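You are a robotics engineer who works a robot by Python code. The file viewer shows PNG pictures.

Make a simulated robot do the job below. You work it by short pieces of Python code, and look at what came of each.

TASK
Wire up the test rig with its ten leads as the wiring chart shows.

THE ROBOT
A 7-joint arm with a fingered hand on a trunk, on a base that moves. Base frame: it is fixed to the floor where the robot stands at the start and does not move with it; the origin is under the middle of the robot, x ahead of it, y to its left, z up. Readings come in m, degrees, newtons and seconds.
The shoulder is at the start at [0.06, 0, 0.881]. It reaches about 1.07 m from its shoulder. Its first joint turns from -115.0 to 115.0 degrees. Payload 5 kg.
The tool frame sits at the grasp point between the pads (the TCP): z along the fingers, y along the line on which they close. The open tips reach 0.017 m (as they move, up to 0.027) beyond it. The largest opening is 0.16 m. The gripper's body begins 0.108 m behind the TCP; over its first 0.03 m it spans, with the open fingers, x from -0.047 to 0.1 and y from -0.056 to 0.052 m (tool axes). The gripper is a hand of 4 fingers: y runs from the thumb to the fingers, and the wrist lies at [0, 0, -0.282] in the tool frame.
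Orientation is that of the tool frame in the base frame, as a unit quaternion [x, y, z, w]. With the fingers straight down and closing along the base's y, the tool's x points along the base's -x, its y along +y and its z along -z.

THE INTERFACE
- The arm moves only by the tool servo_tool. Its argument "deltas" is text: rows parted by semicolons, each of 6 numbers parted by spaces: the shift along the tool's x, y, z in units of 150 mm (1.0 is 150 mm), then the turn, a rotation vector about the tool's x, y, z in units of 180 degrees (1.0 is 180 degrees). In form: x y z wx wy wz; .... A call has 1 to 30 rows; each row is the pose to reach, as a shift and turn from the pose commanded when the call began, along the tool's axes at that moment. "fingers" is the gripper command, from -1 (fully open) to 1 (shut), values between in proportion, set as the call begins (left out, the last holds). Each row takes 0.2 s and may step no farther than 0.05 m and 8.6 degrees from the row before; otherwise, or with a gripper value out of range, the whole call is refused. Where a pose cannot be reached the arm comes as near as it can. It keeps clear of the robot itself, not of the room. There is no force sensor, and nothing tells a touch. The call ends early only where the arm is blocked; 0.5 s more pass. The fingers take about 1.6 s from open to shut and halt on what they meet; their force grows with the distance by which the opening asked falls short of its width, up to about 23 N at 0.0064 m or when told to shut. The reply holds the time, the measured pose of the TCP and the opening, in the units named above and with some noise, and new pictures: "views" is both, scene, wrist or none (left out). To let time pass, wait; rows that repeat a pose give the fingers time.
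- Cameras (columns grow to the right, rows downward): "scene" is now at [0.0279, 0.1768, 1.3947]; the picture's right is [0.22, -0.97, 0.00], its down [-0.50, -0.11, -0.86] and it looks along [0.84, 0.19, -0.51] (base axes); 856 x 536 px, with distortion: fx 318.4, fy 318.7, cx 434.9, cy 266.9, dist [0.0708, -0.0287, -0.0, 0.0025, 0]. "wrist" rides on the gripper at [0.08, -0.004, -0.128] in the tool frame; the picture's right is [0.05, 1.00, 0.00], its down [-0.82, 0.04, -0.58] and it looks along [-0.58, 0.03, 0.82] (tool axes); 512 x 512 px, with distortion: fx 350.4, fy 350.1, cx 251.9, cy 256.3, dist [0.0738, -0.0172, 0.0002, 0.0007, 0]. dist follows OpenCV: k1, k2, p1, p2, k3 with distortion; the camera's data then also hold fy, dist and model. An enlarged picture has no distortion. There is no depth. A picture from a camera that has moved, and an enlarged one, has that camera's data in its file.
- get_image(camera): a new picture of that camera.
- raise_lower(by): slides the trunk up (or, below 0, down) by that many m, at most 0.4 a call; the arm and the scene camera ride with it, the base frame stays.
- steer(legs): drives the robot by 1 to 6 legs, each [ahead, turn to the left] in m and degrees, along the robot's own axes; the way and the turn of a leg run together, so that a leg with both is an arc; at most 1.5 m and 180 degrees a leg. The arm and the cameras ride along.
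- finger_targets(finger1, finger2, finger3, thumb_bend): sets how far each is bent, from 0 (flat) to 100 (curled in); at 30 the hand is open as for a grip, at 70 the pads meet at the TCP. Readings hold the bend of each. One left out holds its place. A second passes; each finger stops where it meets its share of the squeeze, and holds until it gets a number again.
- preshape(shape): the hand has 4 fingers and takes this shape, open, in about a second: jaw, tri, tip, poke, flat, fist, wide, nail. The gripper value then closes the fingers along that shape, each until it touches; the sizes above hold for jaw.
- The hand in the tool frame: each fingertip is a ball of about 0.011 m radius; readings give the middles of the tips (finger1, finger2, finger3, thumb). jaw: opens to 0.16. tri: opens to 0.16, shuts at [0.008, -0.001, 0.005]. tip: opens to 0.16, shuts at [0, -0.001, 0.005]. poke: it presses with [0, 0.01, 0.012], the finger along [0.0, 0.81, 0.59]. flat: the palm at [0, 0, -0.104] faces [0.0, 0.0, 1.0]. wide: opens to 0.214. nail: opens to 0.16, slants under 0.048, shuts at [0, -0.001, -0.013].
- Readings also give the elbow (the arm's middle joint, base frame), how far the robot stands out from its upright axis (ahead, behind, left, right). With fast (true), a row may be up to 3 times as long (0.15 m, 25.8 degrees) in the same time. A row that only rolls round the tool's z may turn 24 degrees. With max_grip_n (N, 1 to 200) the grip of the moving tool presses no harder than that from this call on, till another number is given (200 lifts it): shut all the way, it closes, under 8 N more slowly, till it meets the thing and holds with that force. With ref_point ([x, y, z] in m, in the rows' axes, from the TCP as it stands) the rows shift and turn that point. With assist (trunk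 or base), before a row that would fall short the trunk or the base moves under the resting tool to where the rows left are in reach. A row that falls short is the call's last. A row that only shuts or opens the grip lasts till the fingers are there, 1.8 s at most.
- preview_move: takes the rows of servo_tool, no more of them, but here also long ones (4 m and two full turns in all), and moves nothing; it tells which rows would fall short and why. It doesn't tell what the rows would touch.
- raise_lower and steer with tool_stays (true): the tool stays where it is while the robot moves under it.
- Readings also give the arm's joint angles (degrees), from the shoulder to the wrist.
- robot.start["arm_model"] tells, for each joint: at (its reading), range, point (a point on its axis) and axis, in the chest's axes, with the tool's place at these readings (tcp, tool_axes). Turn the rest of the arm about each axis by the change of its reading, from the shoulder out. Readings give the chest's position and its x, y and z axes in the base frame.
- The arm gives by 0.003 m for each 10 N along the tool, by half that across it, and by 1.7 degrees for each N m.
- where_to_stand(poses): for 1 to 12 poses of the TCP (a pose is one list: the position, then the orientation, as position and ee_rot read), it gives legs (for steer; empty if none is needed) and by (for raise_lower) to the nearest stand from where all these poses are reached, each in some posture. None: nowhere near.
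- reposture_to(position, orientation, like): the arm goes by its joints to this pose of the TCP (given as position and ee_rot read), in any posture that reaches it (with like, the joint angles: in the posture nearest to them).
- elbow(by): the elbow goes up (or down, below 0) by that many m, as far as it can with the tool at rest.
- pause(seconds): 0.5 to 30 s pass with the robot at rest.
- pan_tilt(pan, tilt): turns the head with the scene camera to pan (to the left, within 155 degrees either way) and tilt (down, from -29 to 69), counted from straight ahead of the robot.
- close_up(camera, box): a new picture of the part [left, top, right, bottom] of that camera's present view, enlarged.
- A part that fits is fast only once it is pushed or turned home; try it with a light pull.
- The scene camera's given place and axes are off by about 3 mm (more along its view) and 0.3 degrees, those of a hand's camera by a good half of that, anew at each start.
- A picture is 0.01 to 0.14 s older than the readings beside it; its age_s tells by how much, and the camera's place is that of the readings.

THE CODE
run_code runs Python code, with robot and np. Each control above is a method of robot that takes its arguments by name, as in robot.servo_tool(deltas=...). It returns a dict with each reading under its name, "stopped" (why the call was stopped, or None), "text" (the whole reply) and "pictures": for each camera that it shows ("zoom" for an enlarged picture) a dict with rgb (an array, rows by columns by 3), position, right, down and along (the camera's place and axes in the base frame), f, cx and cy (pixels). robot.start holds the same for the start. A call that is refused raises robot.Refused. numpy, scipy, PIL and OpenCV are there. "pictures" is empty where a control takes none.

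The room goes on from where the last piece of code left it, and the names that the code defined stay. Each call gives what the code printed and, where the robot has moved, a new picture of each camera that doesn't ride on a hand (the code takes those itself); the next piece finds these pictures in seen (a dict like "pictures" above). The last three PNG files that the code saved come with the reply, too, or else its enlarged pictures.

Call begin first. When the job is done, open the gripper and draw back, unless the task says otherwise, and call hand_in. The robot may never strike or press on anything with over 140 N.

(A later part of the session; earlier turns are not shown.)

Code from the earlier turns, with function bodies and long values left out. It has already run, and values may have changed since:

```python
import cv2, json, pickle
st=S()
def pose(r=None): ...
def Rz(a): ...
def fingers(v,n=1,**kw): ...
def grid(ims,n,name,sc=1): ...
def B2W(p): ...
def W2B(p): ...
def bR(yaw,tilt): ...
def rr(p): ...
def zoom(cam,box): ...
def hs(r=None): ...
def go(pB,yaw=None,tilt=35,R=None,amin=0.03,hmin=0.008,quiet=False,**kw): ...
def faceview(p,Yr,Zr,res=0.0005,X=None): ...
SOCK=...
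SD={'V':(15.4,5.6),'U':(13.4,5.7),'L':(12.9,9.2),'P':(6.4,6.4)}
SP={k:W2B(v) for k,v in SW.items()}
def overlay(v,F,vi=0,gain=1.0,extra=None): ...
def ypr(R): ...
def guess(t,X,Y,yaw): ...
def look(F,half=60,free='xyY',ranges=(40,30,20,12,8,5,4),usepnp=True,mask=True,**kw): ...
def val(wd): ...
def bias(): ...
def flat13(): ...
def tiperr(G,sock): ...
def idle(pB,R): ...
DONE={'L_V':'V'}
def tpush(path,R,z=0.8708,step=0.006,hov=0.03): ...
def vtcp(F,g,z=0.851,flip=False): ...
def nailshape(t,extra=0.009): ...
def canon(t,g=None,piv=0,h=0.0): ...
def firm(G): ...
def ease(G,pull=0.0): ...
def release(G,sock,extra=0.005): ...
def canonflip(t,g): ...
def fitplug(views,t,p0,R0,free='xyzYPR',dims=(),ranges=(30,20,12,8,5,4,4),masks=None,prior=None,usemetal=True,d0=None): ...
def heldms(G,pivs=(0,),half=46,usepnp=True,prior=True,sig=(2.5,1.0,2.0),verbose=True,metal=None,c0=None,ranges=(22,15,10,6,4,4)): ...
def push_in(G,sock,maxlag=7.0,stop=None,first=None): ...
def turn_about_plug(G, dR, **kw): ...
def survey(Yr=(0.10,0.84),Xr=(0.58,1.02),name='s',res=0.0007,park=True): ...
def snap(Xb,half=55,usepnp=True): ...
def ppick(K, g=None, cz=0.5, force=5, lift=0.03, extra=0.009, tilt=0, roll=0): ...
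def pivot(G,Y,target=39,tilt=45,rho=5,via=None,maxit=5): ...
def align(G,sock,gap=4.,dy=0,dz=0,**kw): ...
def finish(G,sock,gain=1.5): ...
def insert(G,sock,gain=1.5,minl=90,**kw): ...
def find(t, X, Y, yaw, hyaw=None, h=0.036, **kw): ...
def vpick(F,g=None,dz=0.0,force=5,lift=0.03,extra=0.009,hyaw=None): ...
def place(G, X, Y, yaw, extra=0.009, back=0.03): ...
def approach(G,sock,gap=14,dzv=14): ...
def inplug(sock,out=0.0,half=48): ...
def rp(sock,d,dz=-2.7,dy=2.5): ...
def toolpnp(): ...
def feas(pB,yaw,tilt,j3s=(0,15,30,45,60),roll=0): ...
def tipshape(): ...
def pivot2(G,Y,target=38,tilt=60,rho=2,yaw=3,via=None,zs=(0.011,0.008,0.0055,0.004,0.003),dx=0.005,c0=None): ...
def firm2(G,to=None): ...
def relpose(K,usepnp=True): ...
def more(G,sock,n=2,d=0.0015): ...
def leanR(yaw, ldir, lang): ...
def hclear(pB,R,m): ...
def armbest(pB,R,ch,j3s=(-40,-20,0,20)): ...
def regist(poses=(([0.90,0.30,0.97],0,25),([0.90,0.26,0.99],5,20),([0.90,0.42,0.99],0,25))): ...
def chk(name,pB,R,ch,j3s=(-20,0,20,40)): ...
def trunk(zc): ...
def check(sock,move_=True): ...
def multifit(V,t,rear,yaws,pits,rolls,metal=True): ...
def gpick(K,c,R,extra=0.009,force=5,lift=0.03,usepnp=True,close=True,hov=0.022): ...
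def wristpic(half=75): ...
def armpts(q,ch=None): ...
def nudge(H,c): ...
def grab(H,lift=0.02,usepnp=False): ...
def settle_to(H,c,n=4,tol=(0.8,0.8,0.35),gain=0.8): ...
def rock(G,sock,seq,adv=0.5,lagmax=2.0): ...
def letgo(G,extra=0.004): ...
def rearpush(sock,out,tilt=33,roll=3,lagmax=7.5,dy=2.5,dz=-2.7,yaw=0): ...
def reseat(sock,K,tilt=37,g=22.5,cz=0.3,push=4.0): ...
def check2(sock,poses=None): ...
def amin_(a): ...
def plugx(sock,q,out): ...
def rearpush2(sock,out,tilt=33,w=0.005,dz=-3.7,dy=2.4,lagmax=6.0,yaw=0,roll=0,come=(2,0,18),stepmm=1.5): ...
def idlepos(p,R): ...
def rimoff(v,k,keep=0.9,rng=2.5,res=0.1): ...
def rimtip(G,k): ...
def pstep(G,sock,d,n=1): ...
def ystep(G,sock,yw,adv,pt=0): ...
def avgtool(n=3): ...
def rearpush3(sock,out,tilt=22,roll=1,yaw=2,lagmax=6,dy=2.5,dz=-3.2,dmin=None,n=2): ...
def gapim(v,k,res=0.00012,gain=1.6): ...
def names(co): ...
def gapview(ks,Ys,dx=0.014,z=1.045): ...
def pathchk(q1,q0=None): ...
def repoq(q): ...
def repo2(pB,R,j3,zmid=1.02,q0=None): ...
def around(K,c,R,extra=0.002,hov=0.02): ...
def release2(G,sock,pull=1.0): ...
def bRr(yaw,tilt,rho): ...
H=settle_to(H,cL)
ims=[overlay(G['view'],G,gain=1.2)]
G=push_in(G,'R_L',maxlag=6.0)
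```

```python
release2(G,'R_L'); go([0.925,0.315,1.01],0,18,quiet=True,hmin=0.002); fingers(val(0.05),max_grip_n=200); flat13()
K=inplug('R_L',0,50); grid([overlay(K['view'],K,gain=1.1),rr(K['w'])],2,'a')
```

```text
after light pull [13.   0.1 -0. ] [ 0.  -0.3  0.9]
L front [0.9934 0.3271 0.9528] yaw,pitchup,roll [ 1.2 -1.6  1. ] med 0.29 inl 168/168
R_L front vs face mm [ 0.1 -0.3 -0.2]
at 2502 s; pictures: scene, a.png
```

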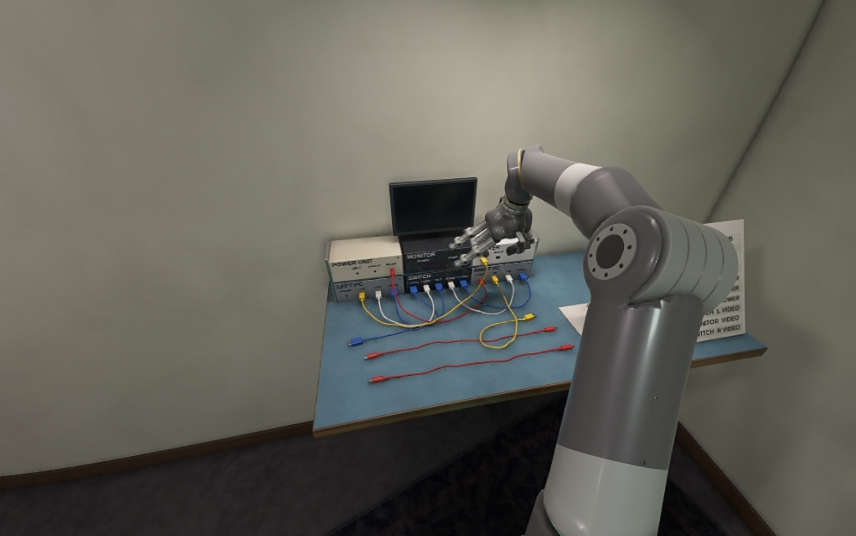

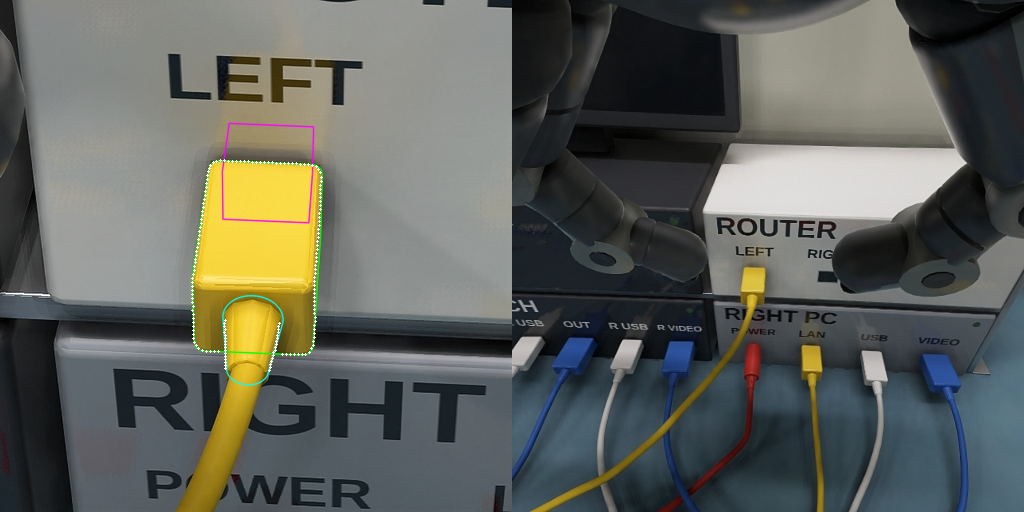

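```python
DONE['R_L']='L'
fingers(val(0.024),3,max_grip_n=200); flat13()
go([0.83,0.28,1.02],-20,20,step=0.02,quiet=True); go([0.80,0.255,0.95],R=bRr(-77,30,6.5),step=0.015,hmin=0.0)
go([0.812,0.249,0.897],R=bRr(-77,30,6.5),step=0.015,hmin=-0.005)
F=look(guess('L',0.818,0.228,-77),66,ranges=(50,35,25,15,10,6,4),usepnp=False); grid([overlay(F['view'],F,gain=1.2),rr(F['w'])],2,'a')
print(idlepos(W2B(F['p']-F['R'][:,0]*0.02),bRr(ypr(F['R'])[0],41,6.5)))
```

```text
at [0.7994 0.2559 0.95  ] q [ 29.  16.  18. 106. -56.  55. -12.] arm ('chart', 0.17) err [-0.6  0.9  0. ]
at [0.8106 0.2499 0.8987] q [ 30.  21.  18. 107. -61.  50.  -4.] arm ('chart', 0.16) err [-1.4  0.9  1.7]
L front [0.8173 0.2292 0.8572] yaw,pitchup,roll [-76.9  -0.    0. ] med 0.31 inl 190/205
[array([0.9291, 0.3103, 0.865 ]), array([0.8315, 0.2607, 0.8687]), array([0.9306, 0.2617, 0.8995]), array([0.7851, 0.2516, 0.8647])]
at 2514 s; pictures: scene, a.png
```

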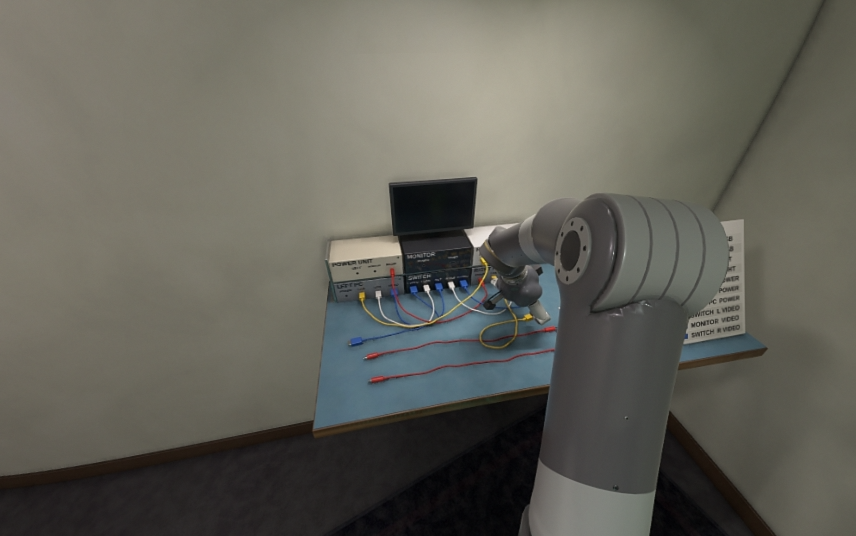

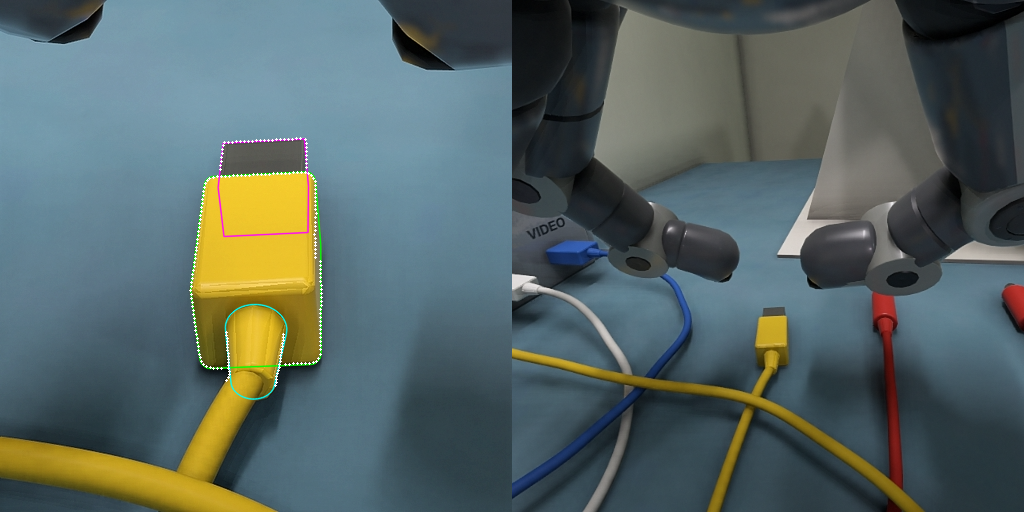

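```python
def grab2(H,lift=(0,0,0.025)):
    kw=dict(half=48,usepnp=False,prior=False,sig=(1.2,1.2,1.2),ranges=(18,12,8,5,4,4))
    fingers(1,3,max_grip_n=5); G=heldms(H,(0,-4),**kw); ims=[overlay(G['view'],G,gain=1.2)]
    fingers(1,3,max_grip_n=200); hs()
    go(W2B(st.cp)+lift,step=0.005,hmin=-0.03,quiet=True); flat13()
    G=heldms(G,(0,-4),**kw); ims.append(overlay(G['view'],G,gain=1.2)); hs(); return G,ims
cL=(-19.2,2.4,1.0)
H=gpick(F,cL,bRr(-77,41,6.5),usepnp=False,close=False,extra=0.004); H=settle_to(H,cL,tol=(0.7,0.7,0.5)); i0=overlay(H['view'],H,gain=1.2)
if H['inl']>120 and np.abs(H['c']-cL).max()<1.0:
    G,ims=grab2(H); grid([i0]+ims,3,'a')
else: grid([i0,rr(H['w'])],2,'a')
```

```text
grasp err [ 1.4 -0.6 -0. ] 0
  grasp err [-0.3 -1.1 -0.2] 0
ypr [-76.8   0.2   0.1] inl 142/159 c [-19.7   1.1   1.2] piv 40.7 side 0.2 roll 6.4 off [ 0.1 -1.5  0.1] pnp 0
ypr [-77.    0.3   0. ] inl 157/159 c [-19.1   2.1   1.1] piv 40.8 side 0.1 roll 6.4 off [-0.3 -1.6  1. ] pnp 0
ypr [-81.    0.2   0.8] inl 100/100 c [-19.8   2.9   2. ] piv 40.1 side -4.0 roll 6.2 off [-0.2 -0.8  2.2] pnp 0
w 0.0062 bend [10.0, 73.0, 23.0, 58.0] [[0.0305, 0.1142, -0.0061], [-0.0001, 0.0127, -0.0124], [-0.0297, 0.0997, 0.0022], [0.0001, -0.0183, -0.0143]]
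ypr [-78.2   0.2   2.4] inl 102/107 c [-20.3   2.8   2.5] piv 40.5 side -1.1 roll 4.2 off [-1.2 -1.4 -0.2] pnp 0
w 0.1321 bend [1.0, 73.0, 0.0, 58.0] [[0.0298, 0.1256, -0.017], [-0.0002, 0.0129, -0.0102], [-0.0305, 0.1253, -0.0164], [-0.0003, -0.0187, -0.0132]]
at 2530 s; pictures: scene, a.png
```

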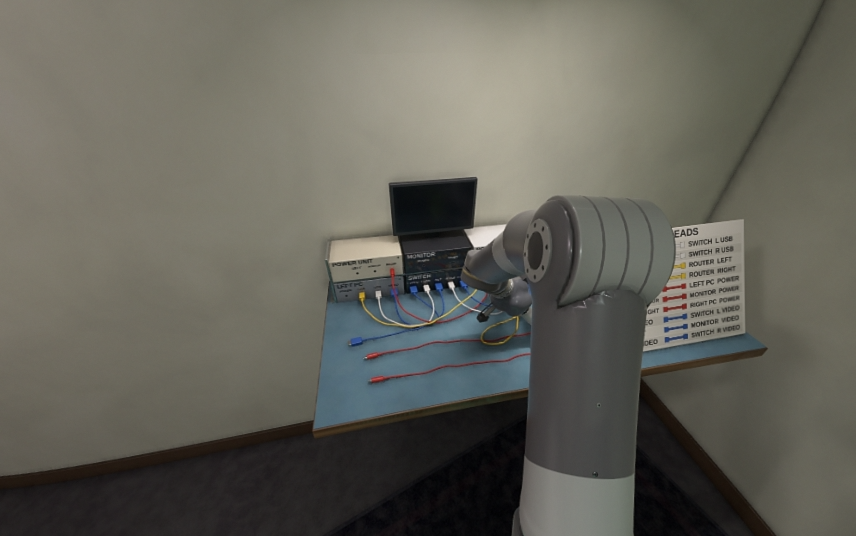

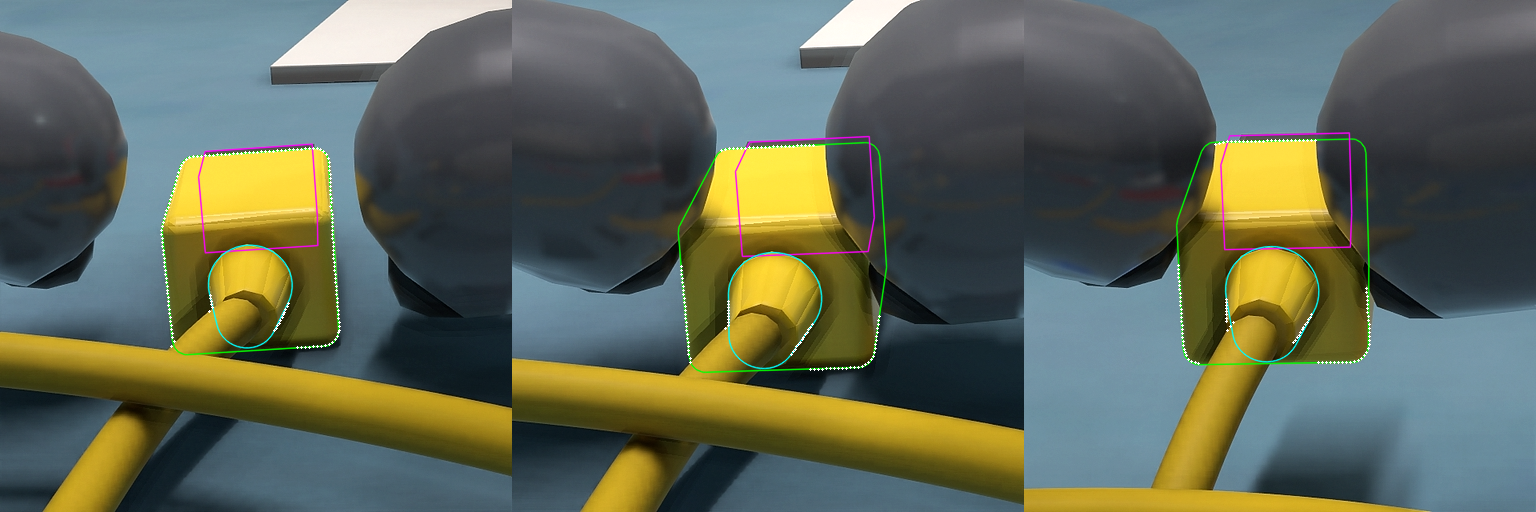

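```python
go([0.81,0.255,0.95],R=bRr(-70,38,4),step=0.012,hmin=-0.01,quiet=True); go([0.85,0.275,0.975],-30,36,step=0.012); go([0.905,0.275,0.965],0,41,step=0.012)
G=heldms(G,(0,-4),sig=(1,1,1),prior=False); s=zoom('scene',[420,240,600,380]); grid([overlay(G['view'],G,gain=1.1),rr(G['w']),cv2.resize(s['rgb'],(658,512))],3,'a')
```

```text
at [0.8482 0.2757 0.9762] q [ 42.  12.  27. 110. -37.  30. -62.] arm ('chart', 0.161) err [-1.8  0.7  1.2]
at [0.9037 0.2747 0.9659] q [  70.   28.   54.  103.  -21.   25. -111.] arm ('chart', 0.096) err [-1.3 -0.3  0.9]
ypr [-1.2  1.  -3.2] inl 107/115 c [-20.4   2.7   2.7] piv 40.4 side -1.3 roll 3.5 off [ 0.7  0.1 -0.5] pnp 2
at 2536 s; pictures: scene, a.png
```

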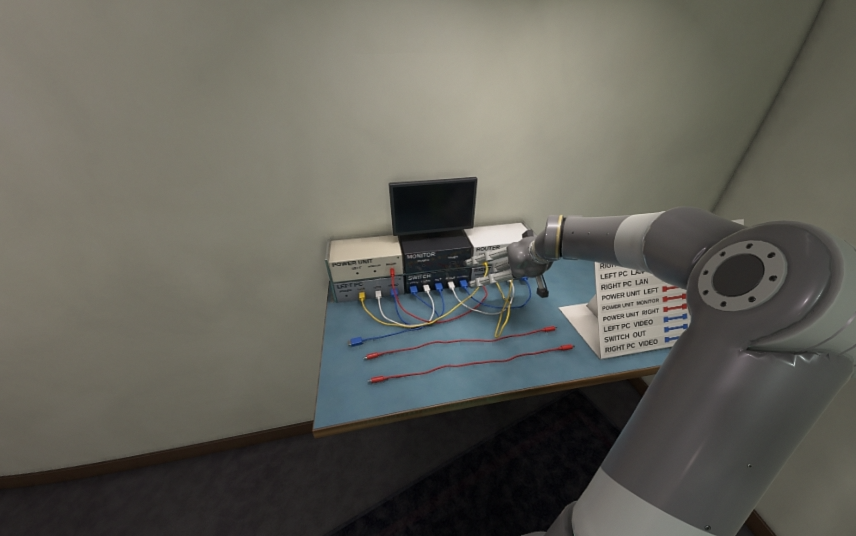

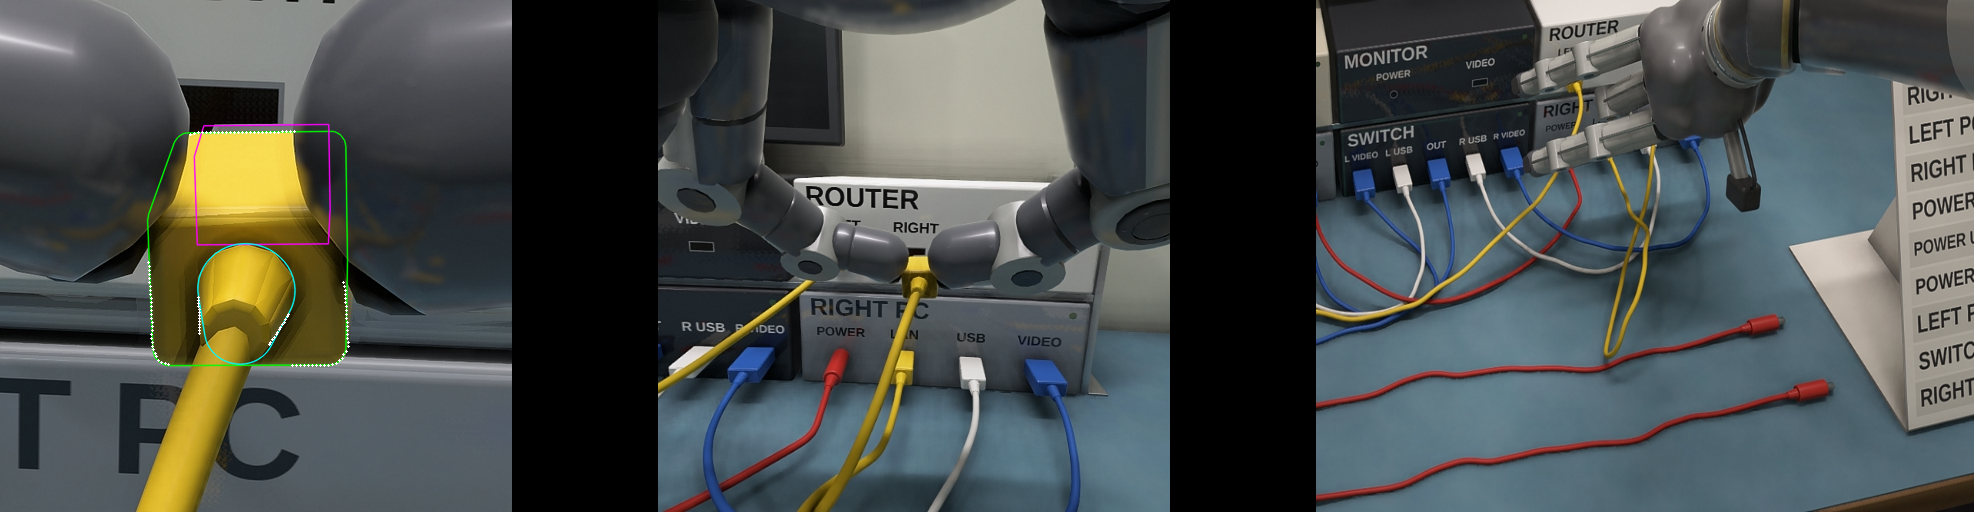

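```python
HD=heldms.__defaults__
def prior_(b): heldms.__defaults__=HD[:3]+(b,)+HD[4:]
prior_(False)
G=approach(G,'R_R',dzv=6); G=align(G,'R_R',gap=4,yaw=0.5); st.G=G
o,s=rimoff(G['view'],'R_R'); print(o,s)
grid([overlay(G['view'],G,gain=1.1),rr(G['w'])],2,'a'); print(np.round(st.r['joint angles']),idle(W2B(st.cp),st.cR))
```

```text
finger3 to face 4.1 mm, finger1 over bench 95.9 mm
ypr [-0.  0. -0.] inl 105/115 c [-20.6   2.7   2.8] piv 40.2 side -1.3 roll 3.6 off [-1.  -0.8  0. ] pnp 2
tip [-14.799   -0.7587  -0.0784] q [  63.   34.   52.   95.  -23.   30. -112.]
ypr [ 0.8 -0.1  0. ] inl 107/114 c [-20.4   2.7   2.6] piv 40.5 side -1.1 roll 3.6 off [-1.2 -0.1 -0.3] pnp 0
  tip [-4.68  0.57 -0.25]
ypr [ 0.8 -0.1  0. ] inl 107/114 c [-20.4   2.7   2.6] piv 40.5 side -1.1 roll 3.6 off [-1.3  0.5 -0.4] pnp 0
  tip [-4.77  0.69 -0.15]
ypr [ 0.8 -0.1  0. ] inl 106/114 c [-20.4   2.7   2.6] piv 40.5 side -1.1 roll 3.6 off [-1.2  0.9 -0.5] pnp 0
  tip [-4.71  0.58 -0.13]
[ 0.   1.6 -0.6] 0.27292880415916443
[  62.   36.   51.   93.  -24.   31. -112.] finger3 to face 17.7 mm, finger1 over bench 96.6 mm
at 2542 s; pictures: scene, a.png
```

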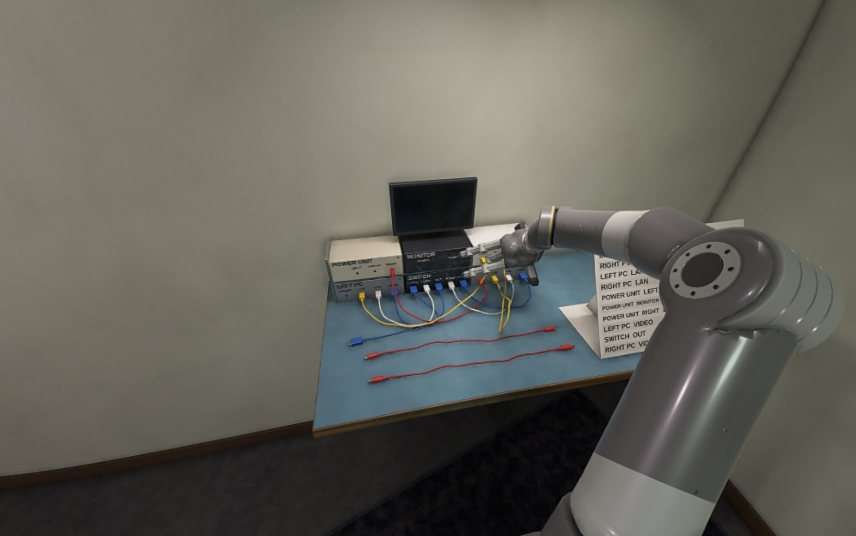

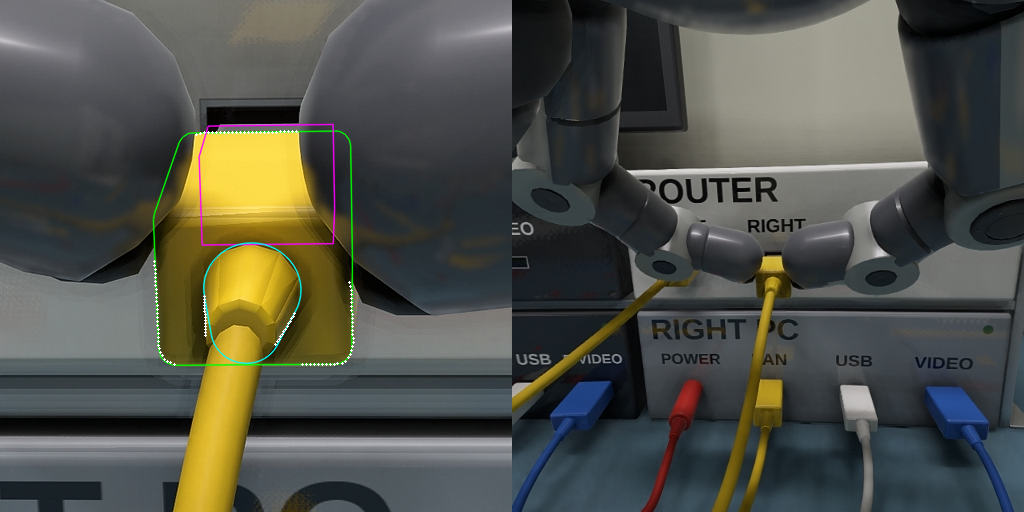

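```python
def rimcorner(v,k,res=0.05):
    # left and top inner edge of the socket, seen above a held plug
    c=SP[k]; w_,hh=SD[SOCK[k][0]]; h=0.012
    im=faceview(v,(c[1]-h,c[1]+h),(c[2]-h,c[2]+h),res/1000,c[0])[...,2].astype(np.float32); im=np.log(im+15); n0=int(round(h*1000/res))
    col=im[:,n0-int(4/res):n0+int(1/res)].mean(1); g=np.gradient(cv2.GaussianBlur(col[:,None],(1,7),2)[:,0]); a=n0-int((hh/2+2)/res); b=n0-int((hh/2-1.6)/res); i=a+np.argmin(g[a:b]); dz=(n0-i)*res-hh/2
    row=im[i+int(0.2/res):i+int(0.9/res)].mean(0); g2=np.gradient(cv2.GaussianBlur(row[None],(7,1),2)[0]); a=n0-int((w_/2+2)/res); b=n0-int((w_/2-2)/res); j=a+np.argmin(g2[a:b]); dy=(n0-j)*res-w_/2
    return np.array([0,dy,dz]),g[i]/res,g2[j]/res
print(rimcorner(G['view'],'R_R'))
go(W2B(st.cp)+[0.001,-0.0006,0],hmin=-0.03,quiet=True)
for i in range(3):
    G=heldms(G,usepnp=False,sig=(0.7,0.7,0.7),ranges=(12,8,6,4,4),verbose=False); o,g1,g2=rimcorner(G['view'],'R_R'); e=tiperr(G,'R_R')-o; print(np.round(o,2),round(g1,1),round(g2,1),'tip',np.round(e,2))
    if np.abs(e[1:]).max()<0.35 or np.abs(e[1:]).max()>1.5 or i==2: break
    go(W2B(st.cp)-np.array([0,e[1],e[2]])*0.0008,hmin=-0.03,quiet=True)
grid([overlay(G['view'],G,gain=1.1)],1,'a')
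```

```text
(array([ 0.  ,  0.65, -0.55]), np.float32(-4.695282), np.float32(-5.8735013))
[ 0.    0.75 -0.15] -4.7 -8.0 tip [-3.72 -1.03  0.15]
[ 0.   0.6 -0.2] -4.7 -5.8 tip [-4.03 -0.45  1.  ]
[ 0.   -0.45  1.3 ] -4.0 -6.1 tip [-2.55  0.29 -0.69]
at 2546 s; pictures: scene, a.png
```

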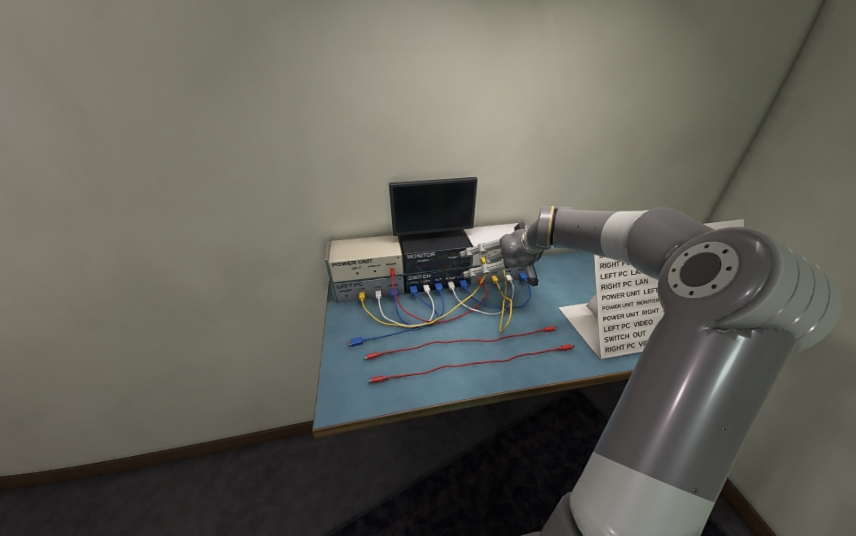

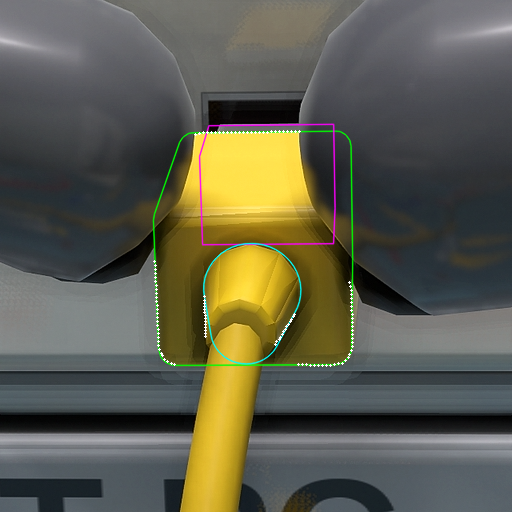

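```python
v=G['view']; a=cv2.resize(np.clip(v['rgb'][70:170,170:370]*1.8,0,255).astype(np.uint8),None,fx=5,fy=5,interpolation=cv2.INTER_CUBIC)
b=cv2.resize(overlay(v,G,gain=1.8)[70:170,170:370],None,fx=5,fy=5,interpolation=cv2.INTER_CUBIC); grid([a,b],1,'a')
K2=heldms(G,usepnp=False,metal=True,sig=(0.7,0.7,0.7),ranges=(14,10,8,6,4,4)); print(tiperr(K2,'R_R')-rimcorner(K2['view'],'R_R')[0])
```

```text
ypr [ 0.5  0.5 -0.2] inl 128/138 c [-20.9   2.6   3. ] piv 39.9 side -1.3 roll 3.9 off [ 0.  -0.4  1.1] pnp 0
[-1.8997  0.2292 -0.6806]
at 2546 s; pictures: scene, a.png
```

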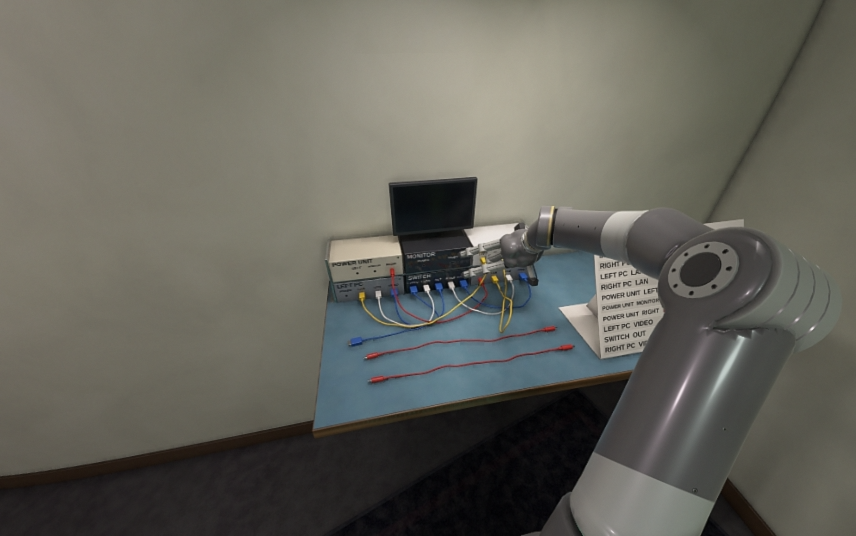

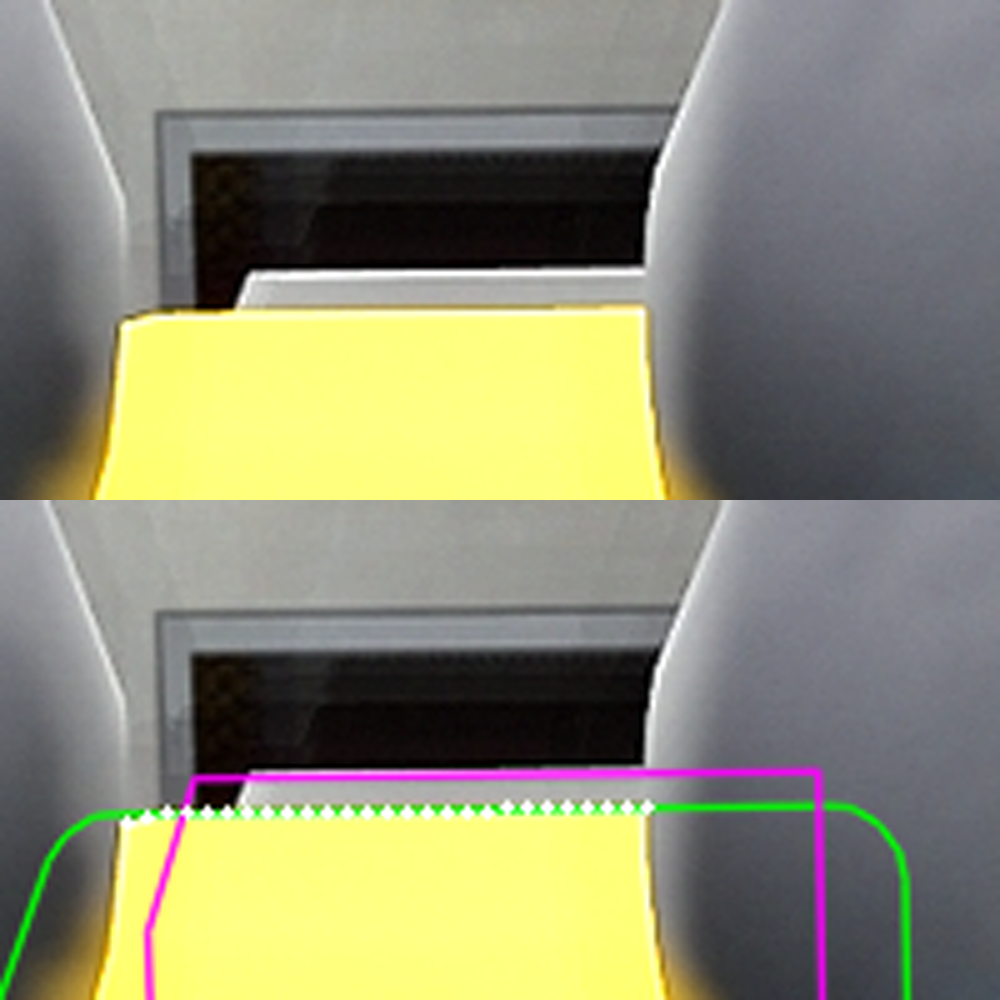

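```python
pv=B2W(SP['R_R']-[0.002,0,0]); dR=Rz(1.5); go(W2B(pv+dR@(st.cp-pv))+[0,0.0005,0.0005],R=dR@st.cR,step=0.001,hmin=-0.03,quiet=True)
G=heldms(G,usepnp=False,sig=(0.7,0.7,0.7),ranges=(12,8,6,4,4)); print(tiperr(G,'R_R')-rimcorner(G['view'],'R_R')[0]); a=cv2.resize(np.clip(G['view']['rgb'][70:170,170:370]*1.8,0,255).astype(np.uint8),None,fx=4,fy=4,interpolation=cv2.INTER_CUBIC)
G=pstep(G,'R_R',[2.2,0,0],4); grid([a,overlay(G['view'],G,gain=1.1)],2,'a')
```

```text
ypr [ 2.4 -0.1 -0. ] inl 108/114 c [-20.3   2.7   2.6] piv 40.5 side -1.0 roll 3.6 off [-1.3  0.4  1.3] pnp 0
[-3.8895  0.2996  0.4456]
tip [-2.8  1.6  0.9] ypr [ 2.5 -0.2  0.1] off [-2.4  0.8  1. ] [-0.7  1.1 -0.2] c [-20.3   2.7   2.6] piv 40.5 finger3 to face 20.5 mm,
tip [1.5 0.2 1. ] ypr [ 2.4 -0.2  0.1] off [-0.3 -0.7  1.1] [-0.4  0.6  0.3] c [-20.3   2.7   2.6] piv 40.5 finger3 to face 16.1 mm,
tip [2.9 0.9 0. ] ypr [ 2.4 -0.6  0.5] off [-0.9  0.1  0.3] [-1.1 -0.1  1.2] c [-20.1   2.7   2.6] piv 41.0 finger3 to face 14.4 mm,
tip [4.4 3.1 0.5] ypr [ 2.5 -1.2  0.8] off [-1.3  2.3  1. ] [-2.1  0.8  1.4] c [-19.8   2.8   2.5] piv 41.5 finger3 to face 12.6 mm,
at 2553 s; pictures: scene, a.png
```

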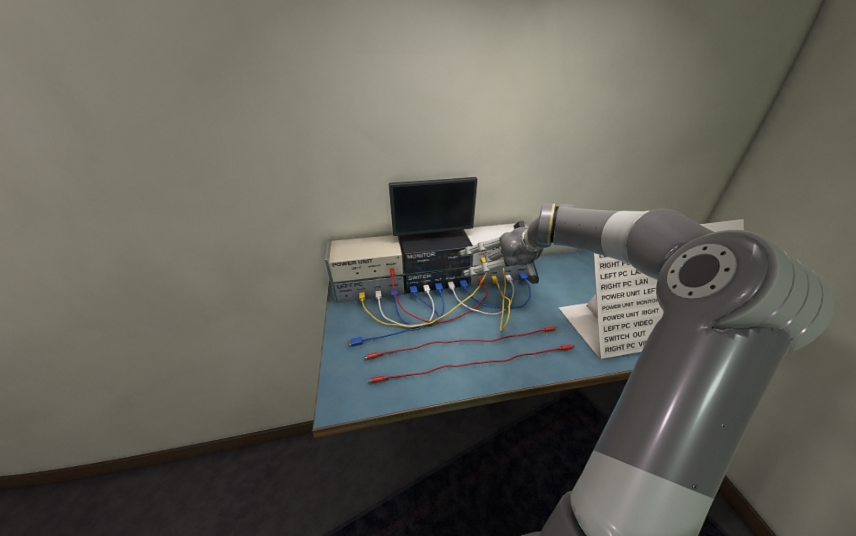

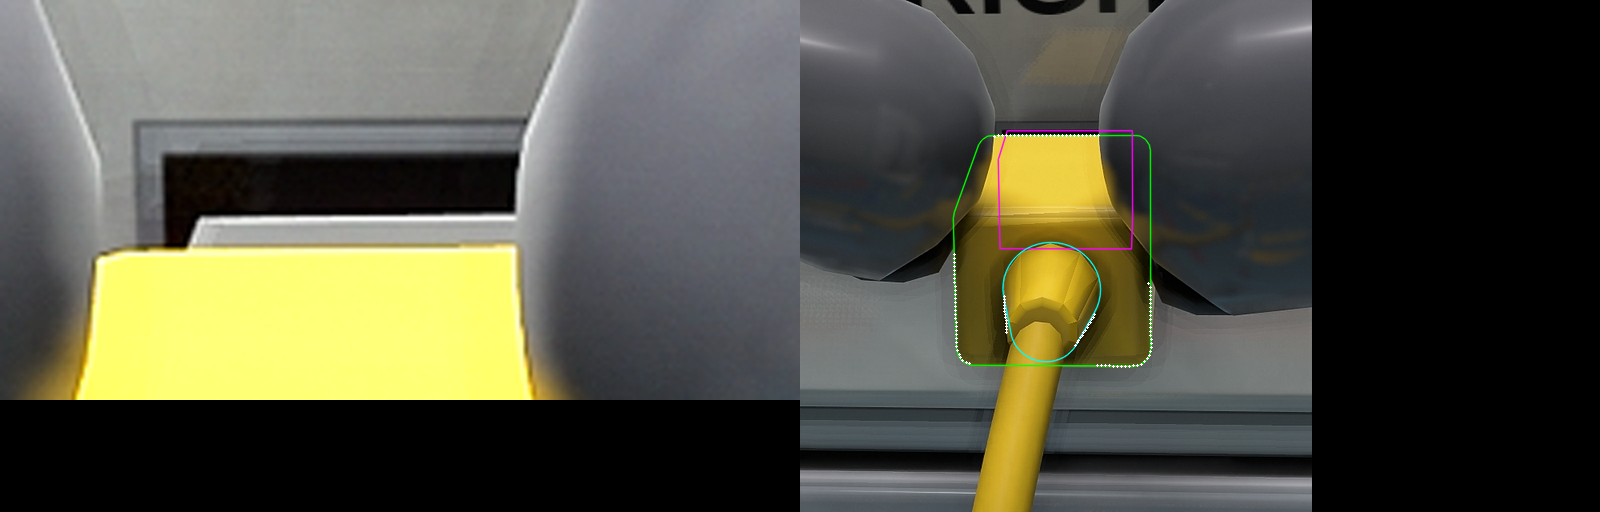

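```python
c00=G['c'].copy()
for i in range(9):
    G=pstep(G,'R_R',[1.8,0,-0.12]); lag=-(G['off'][0]+W2B(pose()[0]-st.cp)[0]*1000)/2
    if lag>7 or np.abs(G['c']-c00).max()>2.2 or G['piv']>47: break
grid([overlay(G['view'],G,gain=1.1),rr(G['w'])],2,'a')
```

```text
tip [5.7 0.5 0.4] ypr [ 2.5 -1.   1.4] off [-1.8 -0.3  0.9] [-1.4  0.1  0.7] c [-19.8   2.8   2.4] piv 41.4 finger3 to face 11.2 mm,
tip [ 8.4 -0.2 -1. ] ypr [ 2.5 -1.3  1.4] off [-0.6 -1.  -0.2] [-2.6  0.6  1.3] c [-19.5   2.8   2.3] piv 41.6 finger3 to face 8.1 mm, 
tip [7.4 1.5 0.3] ypr [ 2.3 -1.4  1.4] off [-3.5  0.7  1.2] [-4.2 -0.2  1. ] c [-19.7   2.8   2.4] piv 41.6 finger3 to face 9.2 mm, 
tip [8.1 0.6 0.6] ypr [2.9 0.1 1.7] off [-3.8 -0.7  1. ] [-3.  -0.6  0.5] c [-18.8   2.6   2.6] piv 40.2 finger3 to face 7.7 mm, 
tip [8.5 1.4 0.9] ypr [2.4 0.9 0.9] off [-1.8  0.4  1.8] [-1.3  0.5  0.3] c [-15.4   2.4   3.4] piv 39.4 finger3 to face 4.1 mm,
at 2559 s; pictures: scene, a.png
```

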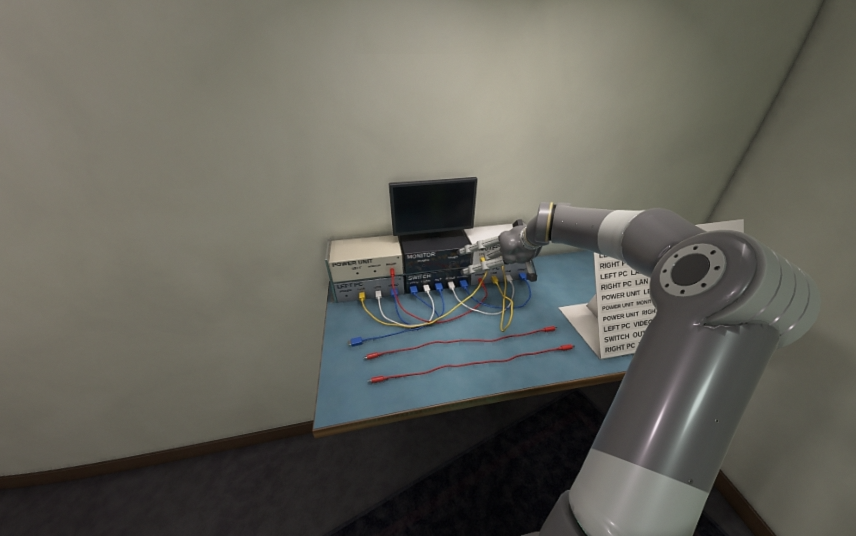

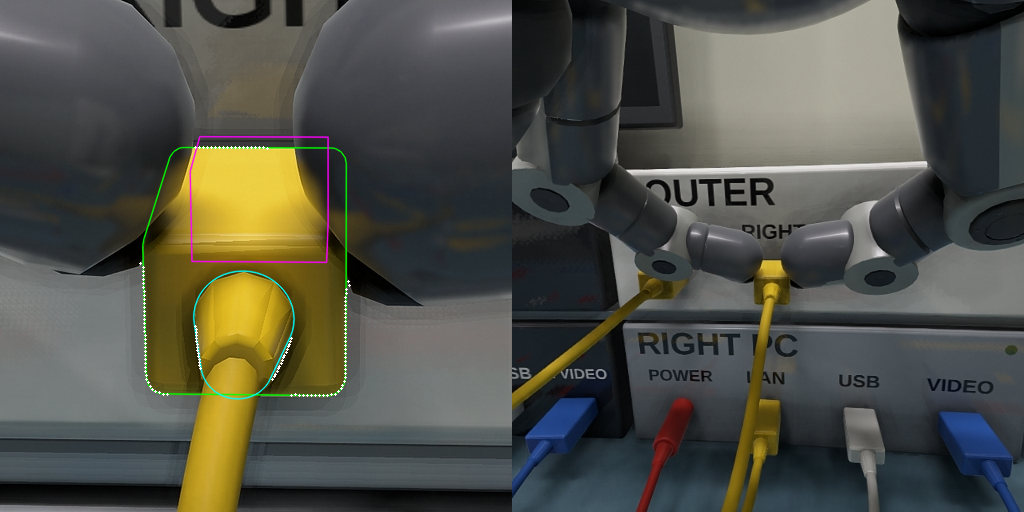

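```python
ease(G,-0.3); fingers(val(0.016),1,max_grip_n=200); flat13(); pp=W2B(st.cp); go(pp+[-0.010,0,0.014],step=0.005,hmin=-0.03,quiet=True); go(pp+[-0.04,0,0.05],step=0.012,hmin=-0.03,quiet=True)
go([0.925,0.28,1.01],0,20,quiet=True,hmin=0.002); fingers(val(0.04),max_grip_n=200); flat13()
K=inplug('R_R',4.5,50); i0=overlay(K['view'],K,gain=1.1)
prior_(True)
cR_=(-20.8,2.3,1.2); yw=ypr(K['R'])[0]
H=around(K,cR_,bR(max(yw,0.5),42)); H=settle_to(H,cR_,n=3,tol=(0.7,0.5,0.5)); print(idle(W2B(st.cp),st.cR),np.round(st.r['joint angles']))
grid([i0,overlay(H['view'],H,gain=1.1),rr(H['w'])],3,'a')
```

```text
L front [0.9889 0.2769 0.9527] yaw,pitchup,roll [1.5 1.4 1.1] med 0.20 inl 172/173
R_R front vs face mm [-4.5 -0.4 -0.4]
ypr [1.3 0.9 0.8] inl 170/170 c [-20.9   2.    0.9] piv 41.1 side -0.1 roll -0.7 off [-0.1  1.3  0.4] pnp 0
finger3 to face 5.9 mm, finger1 over bench 84.0 mm [  59.   35.   48.   93.  -27.   27. -107.]
at 2575 s; pictures: scene, a.png
```

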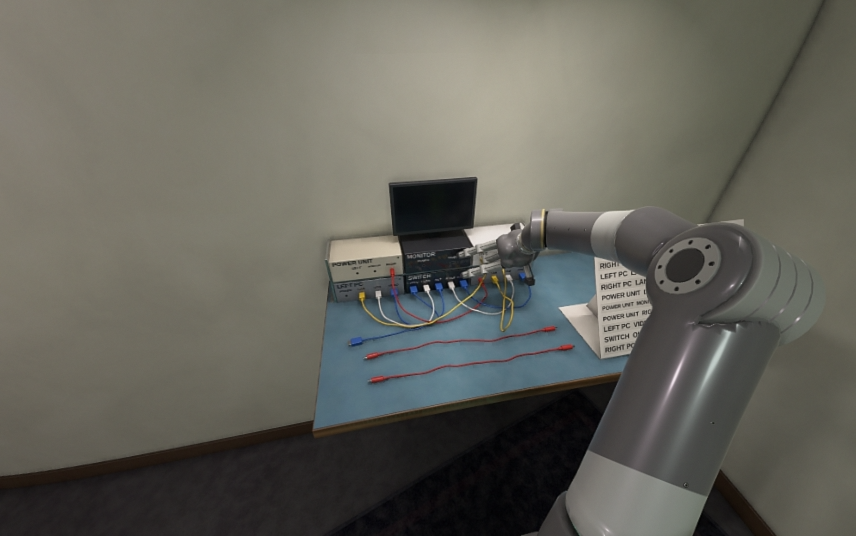

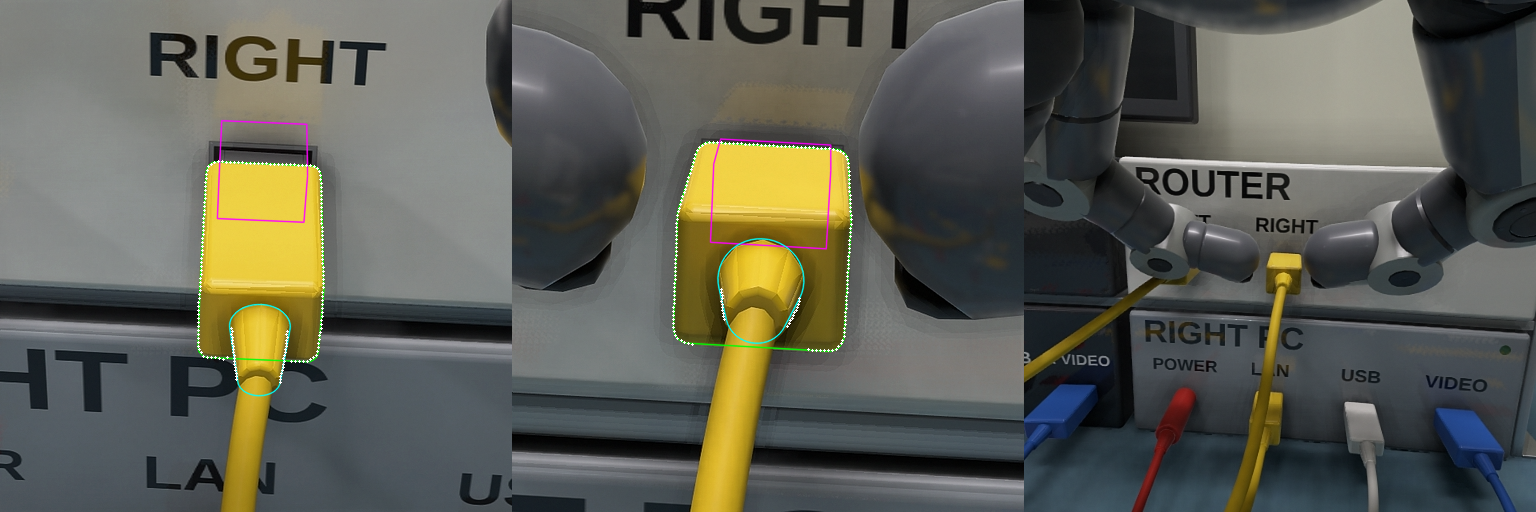

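```python
fingers(1,2,max_grip_n=200); flat13(); hs()
G=heldms(H,(0,-3),sig=(1,1,1),ranges=(12,8,6,4,4)); print(np.round(tiperr(G,'R_R'),1)); c00=G['c'].copy()
for i in range(10):
    G=pstep(G,'R_R',[1.5,0,-0.05]); lag=-(G['off'][0]+W2B(pose()[0]-st.cp)[0]*1000)/2
    if lag>7 or np.abs(G['c']-c00).max()>1.8 or G['piv']>47: break
grid([overlay(G['view'],G,gain=1.1),rr(G['w'])],2,'a')
```

```text
w 0.132 bend [0.0, 73.0, 0.0, 59.0] [[0.0309, 0.1261, -0.0158], [0.0005, 0.0133, -0.011], [-0.0302, 0.127, -0.0173], [-0.0009, -0.0177, -0.0134]]
ypr [2.1 1.4 0.4] inl 103/103 c [-21.7   2.4   1.8] piv 40.5 side 0.7 roll -0.5 off [-0.1  0.9 -0.8] pnp 0
[10.3  0.9 -1.8]
tip [10.3  0.8 -1.8] ypr [2.2 1.4 0.5] off [-1.6  0.8 -0.8] [-2.2  0.9  1.2] c [-21.7   2.4   1.8] piv 40.5 finger3 to face 6.2 mm, 
tip [8.7 0.9 1. ] ypr [2.5 0.5 1. ] off [-4.5  0.7  2.5] [-3.3  0.6  1.7] c [-21.5   2.3   1.7] piv 41.3 finger3 to face 7.6 mm, 
tip [8.9 0.9 0.9] ypr [2.7 0.7 1.2] off [-5.7  0.6  2.4] [-6.4  1.   1.4] c [-21.4   2.3   1.6] piv 41.2 finger3 to face 7.2 mm, 
tip [9.1 1.7 0.2] ypr [2.6 0.3 1.1] off [-6.7  1.4  1.8] [-7.4  0.8  1.5] c [-21.2   2.3   1.6] piv 41.5 finger3 to face 6.7 mm,
at 2582 s; pictures: scene, a.png
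```

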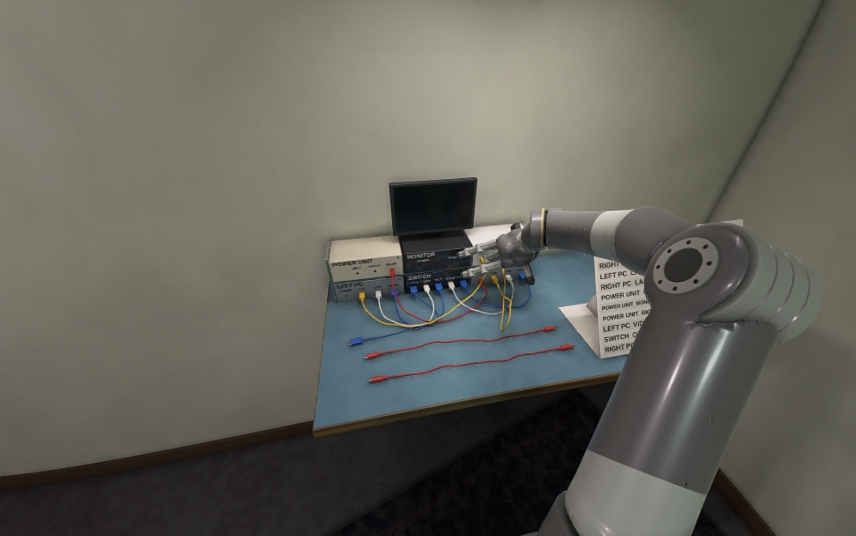

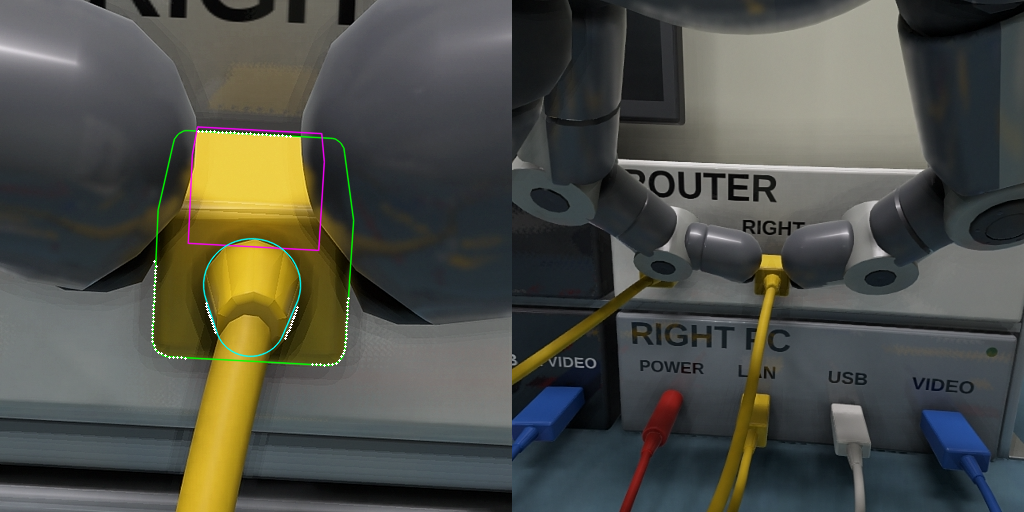

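```python
go(W2B(st.cp)+[0,0,0.0008],hmin=-0.03,quiet=True)
for yw,adv,pt in ((-0.8,0,0),(-0.7,0.5,0),(0.5,0.8,0),(-0.3,0.8,0)):
    G=ystep(G,'R_R',yw,adv,pt)
    if np.abs(G['c']-c00).max()>2 or G['off'][0]<-8.5: break
grid([overlay(G['view'],G,gain=1.1),rr(G['w'])],2,'a')
```

```text
tip [11.1  1.2  1.1] ypr [ 2.  -0.1  1.1] off [-4.9  1.   2.3] [-5.4  0.3  1.2] c [-21.3   2.3   1.7] piv 41.8 finger3 to face 3.5 mm,  ('chart', 0.084)
tip [13.2 -0.2  0.1] ypr [1.9 0.1 1.6] off [-3.5 -0.5  1.3] [-4.5  0.2  0.6] c [-21.5   2.4   1.8] piv 42.0 finger3 to face 0.4 mm,  ('chart', 0.086)
tip [13.3 -0.3  0.1] ypr [1.8 0.2 1.5] off [-4.2 -0.4  1.3] [-5.3  0.4  0.6] c [-21.5   2.4   1.8] piv 41.9 finger3 to face 0.3 mm,  ('chart', 0.086)
tip [13.8  0.6  0.3] ypr [ 1.8 -0.1  1.4] off [-4.6  0.4  1.6] [-5.8  0.4  1.3] c [-21.5   2.4   1.8] piv 42.2 finger3 to face -0.2 mm, ('chart', 0.086)
at 2587 s; pictures: scene, a.png
```

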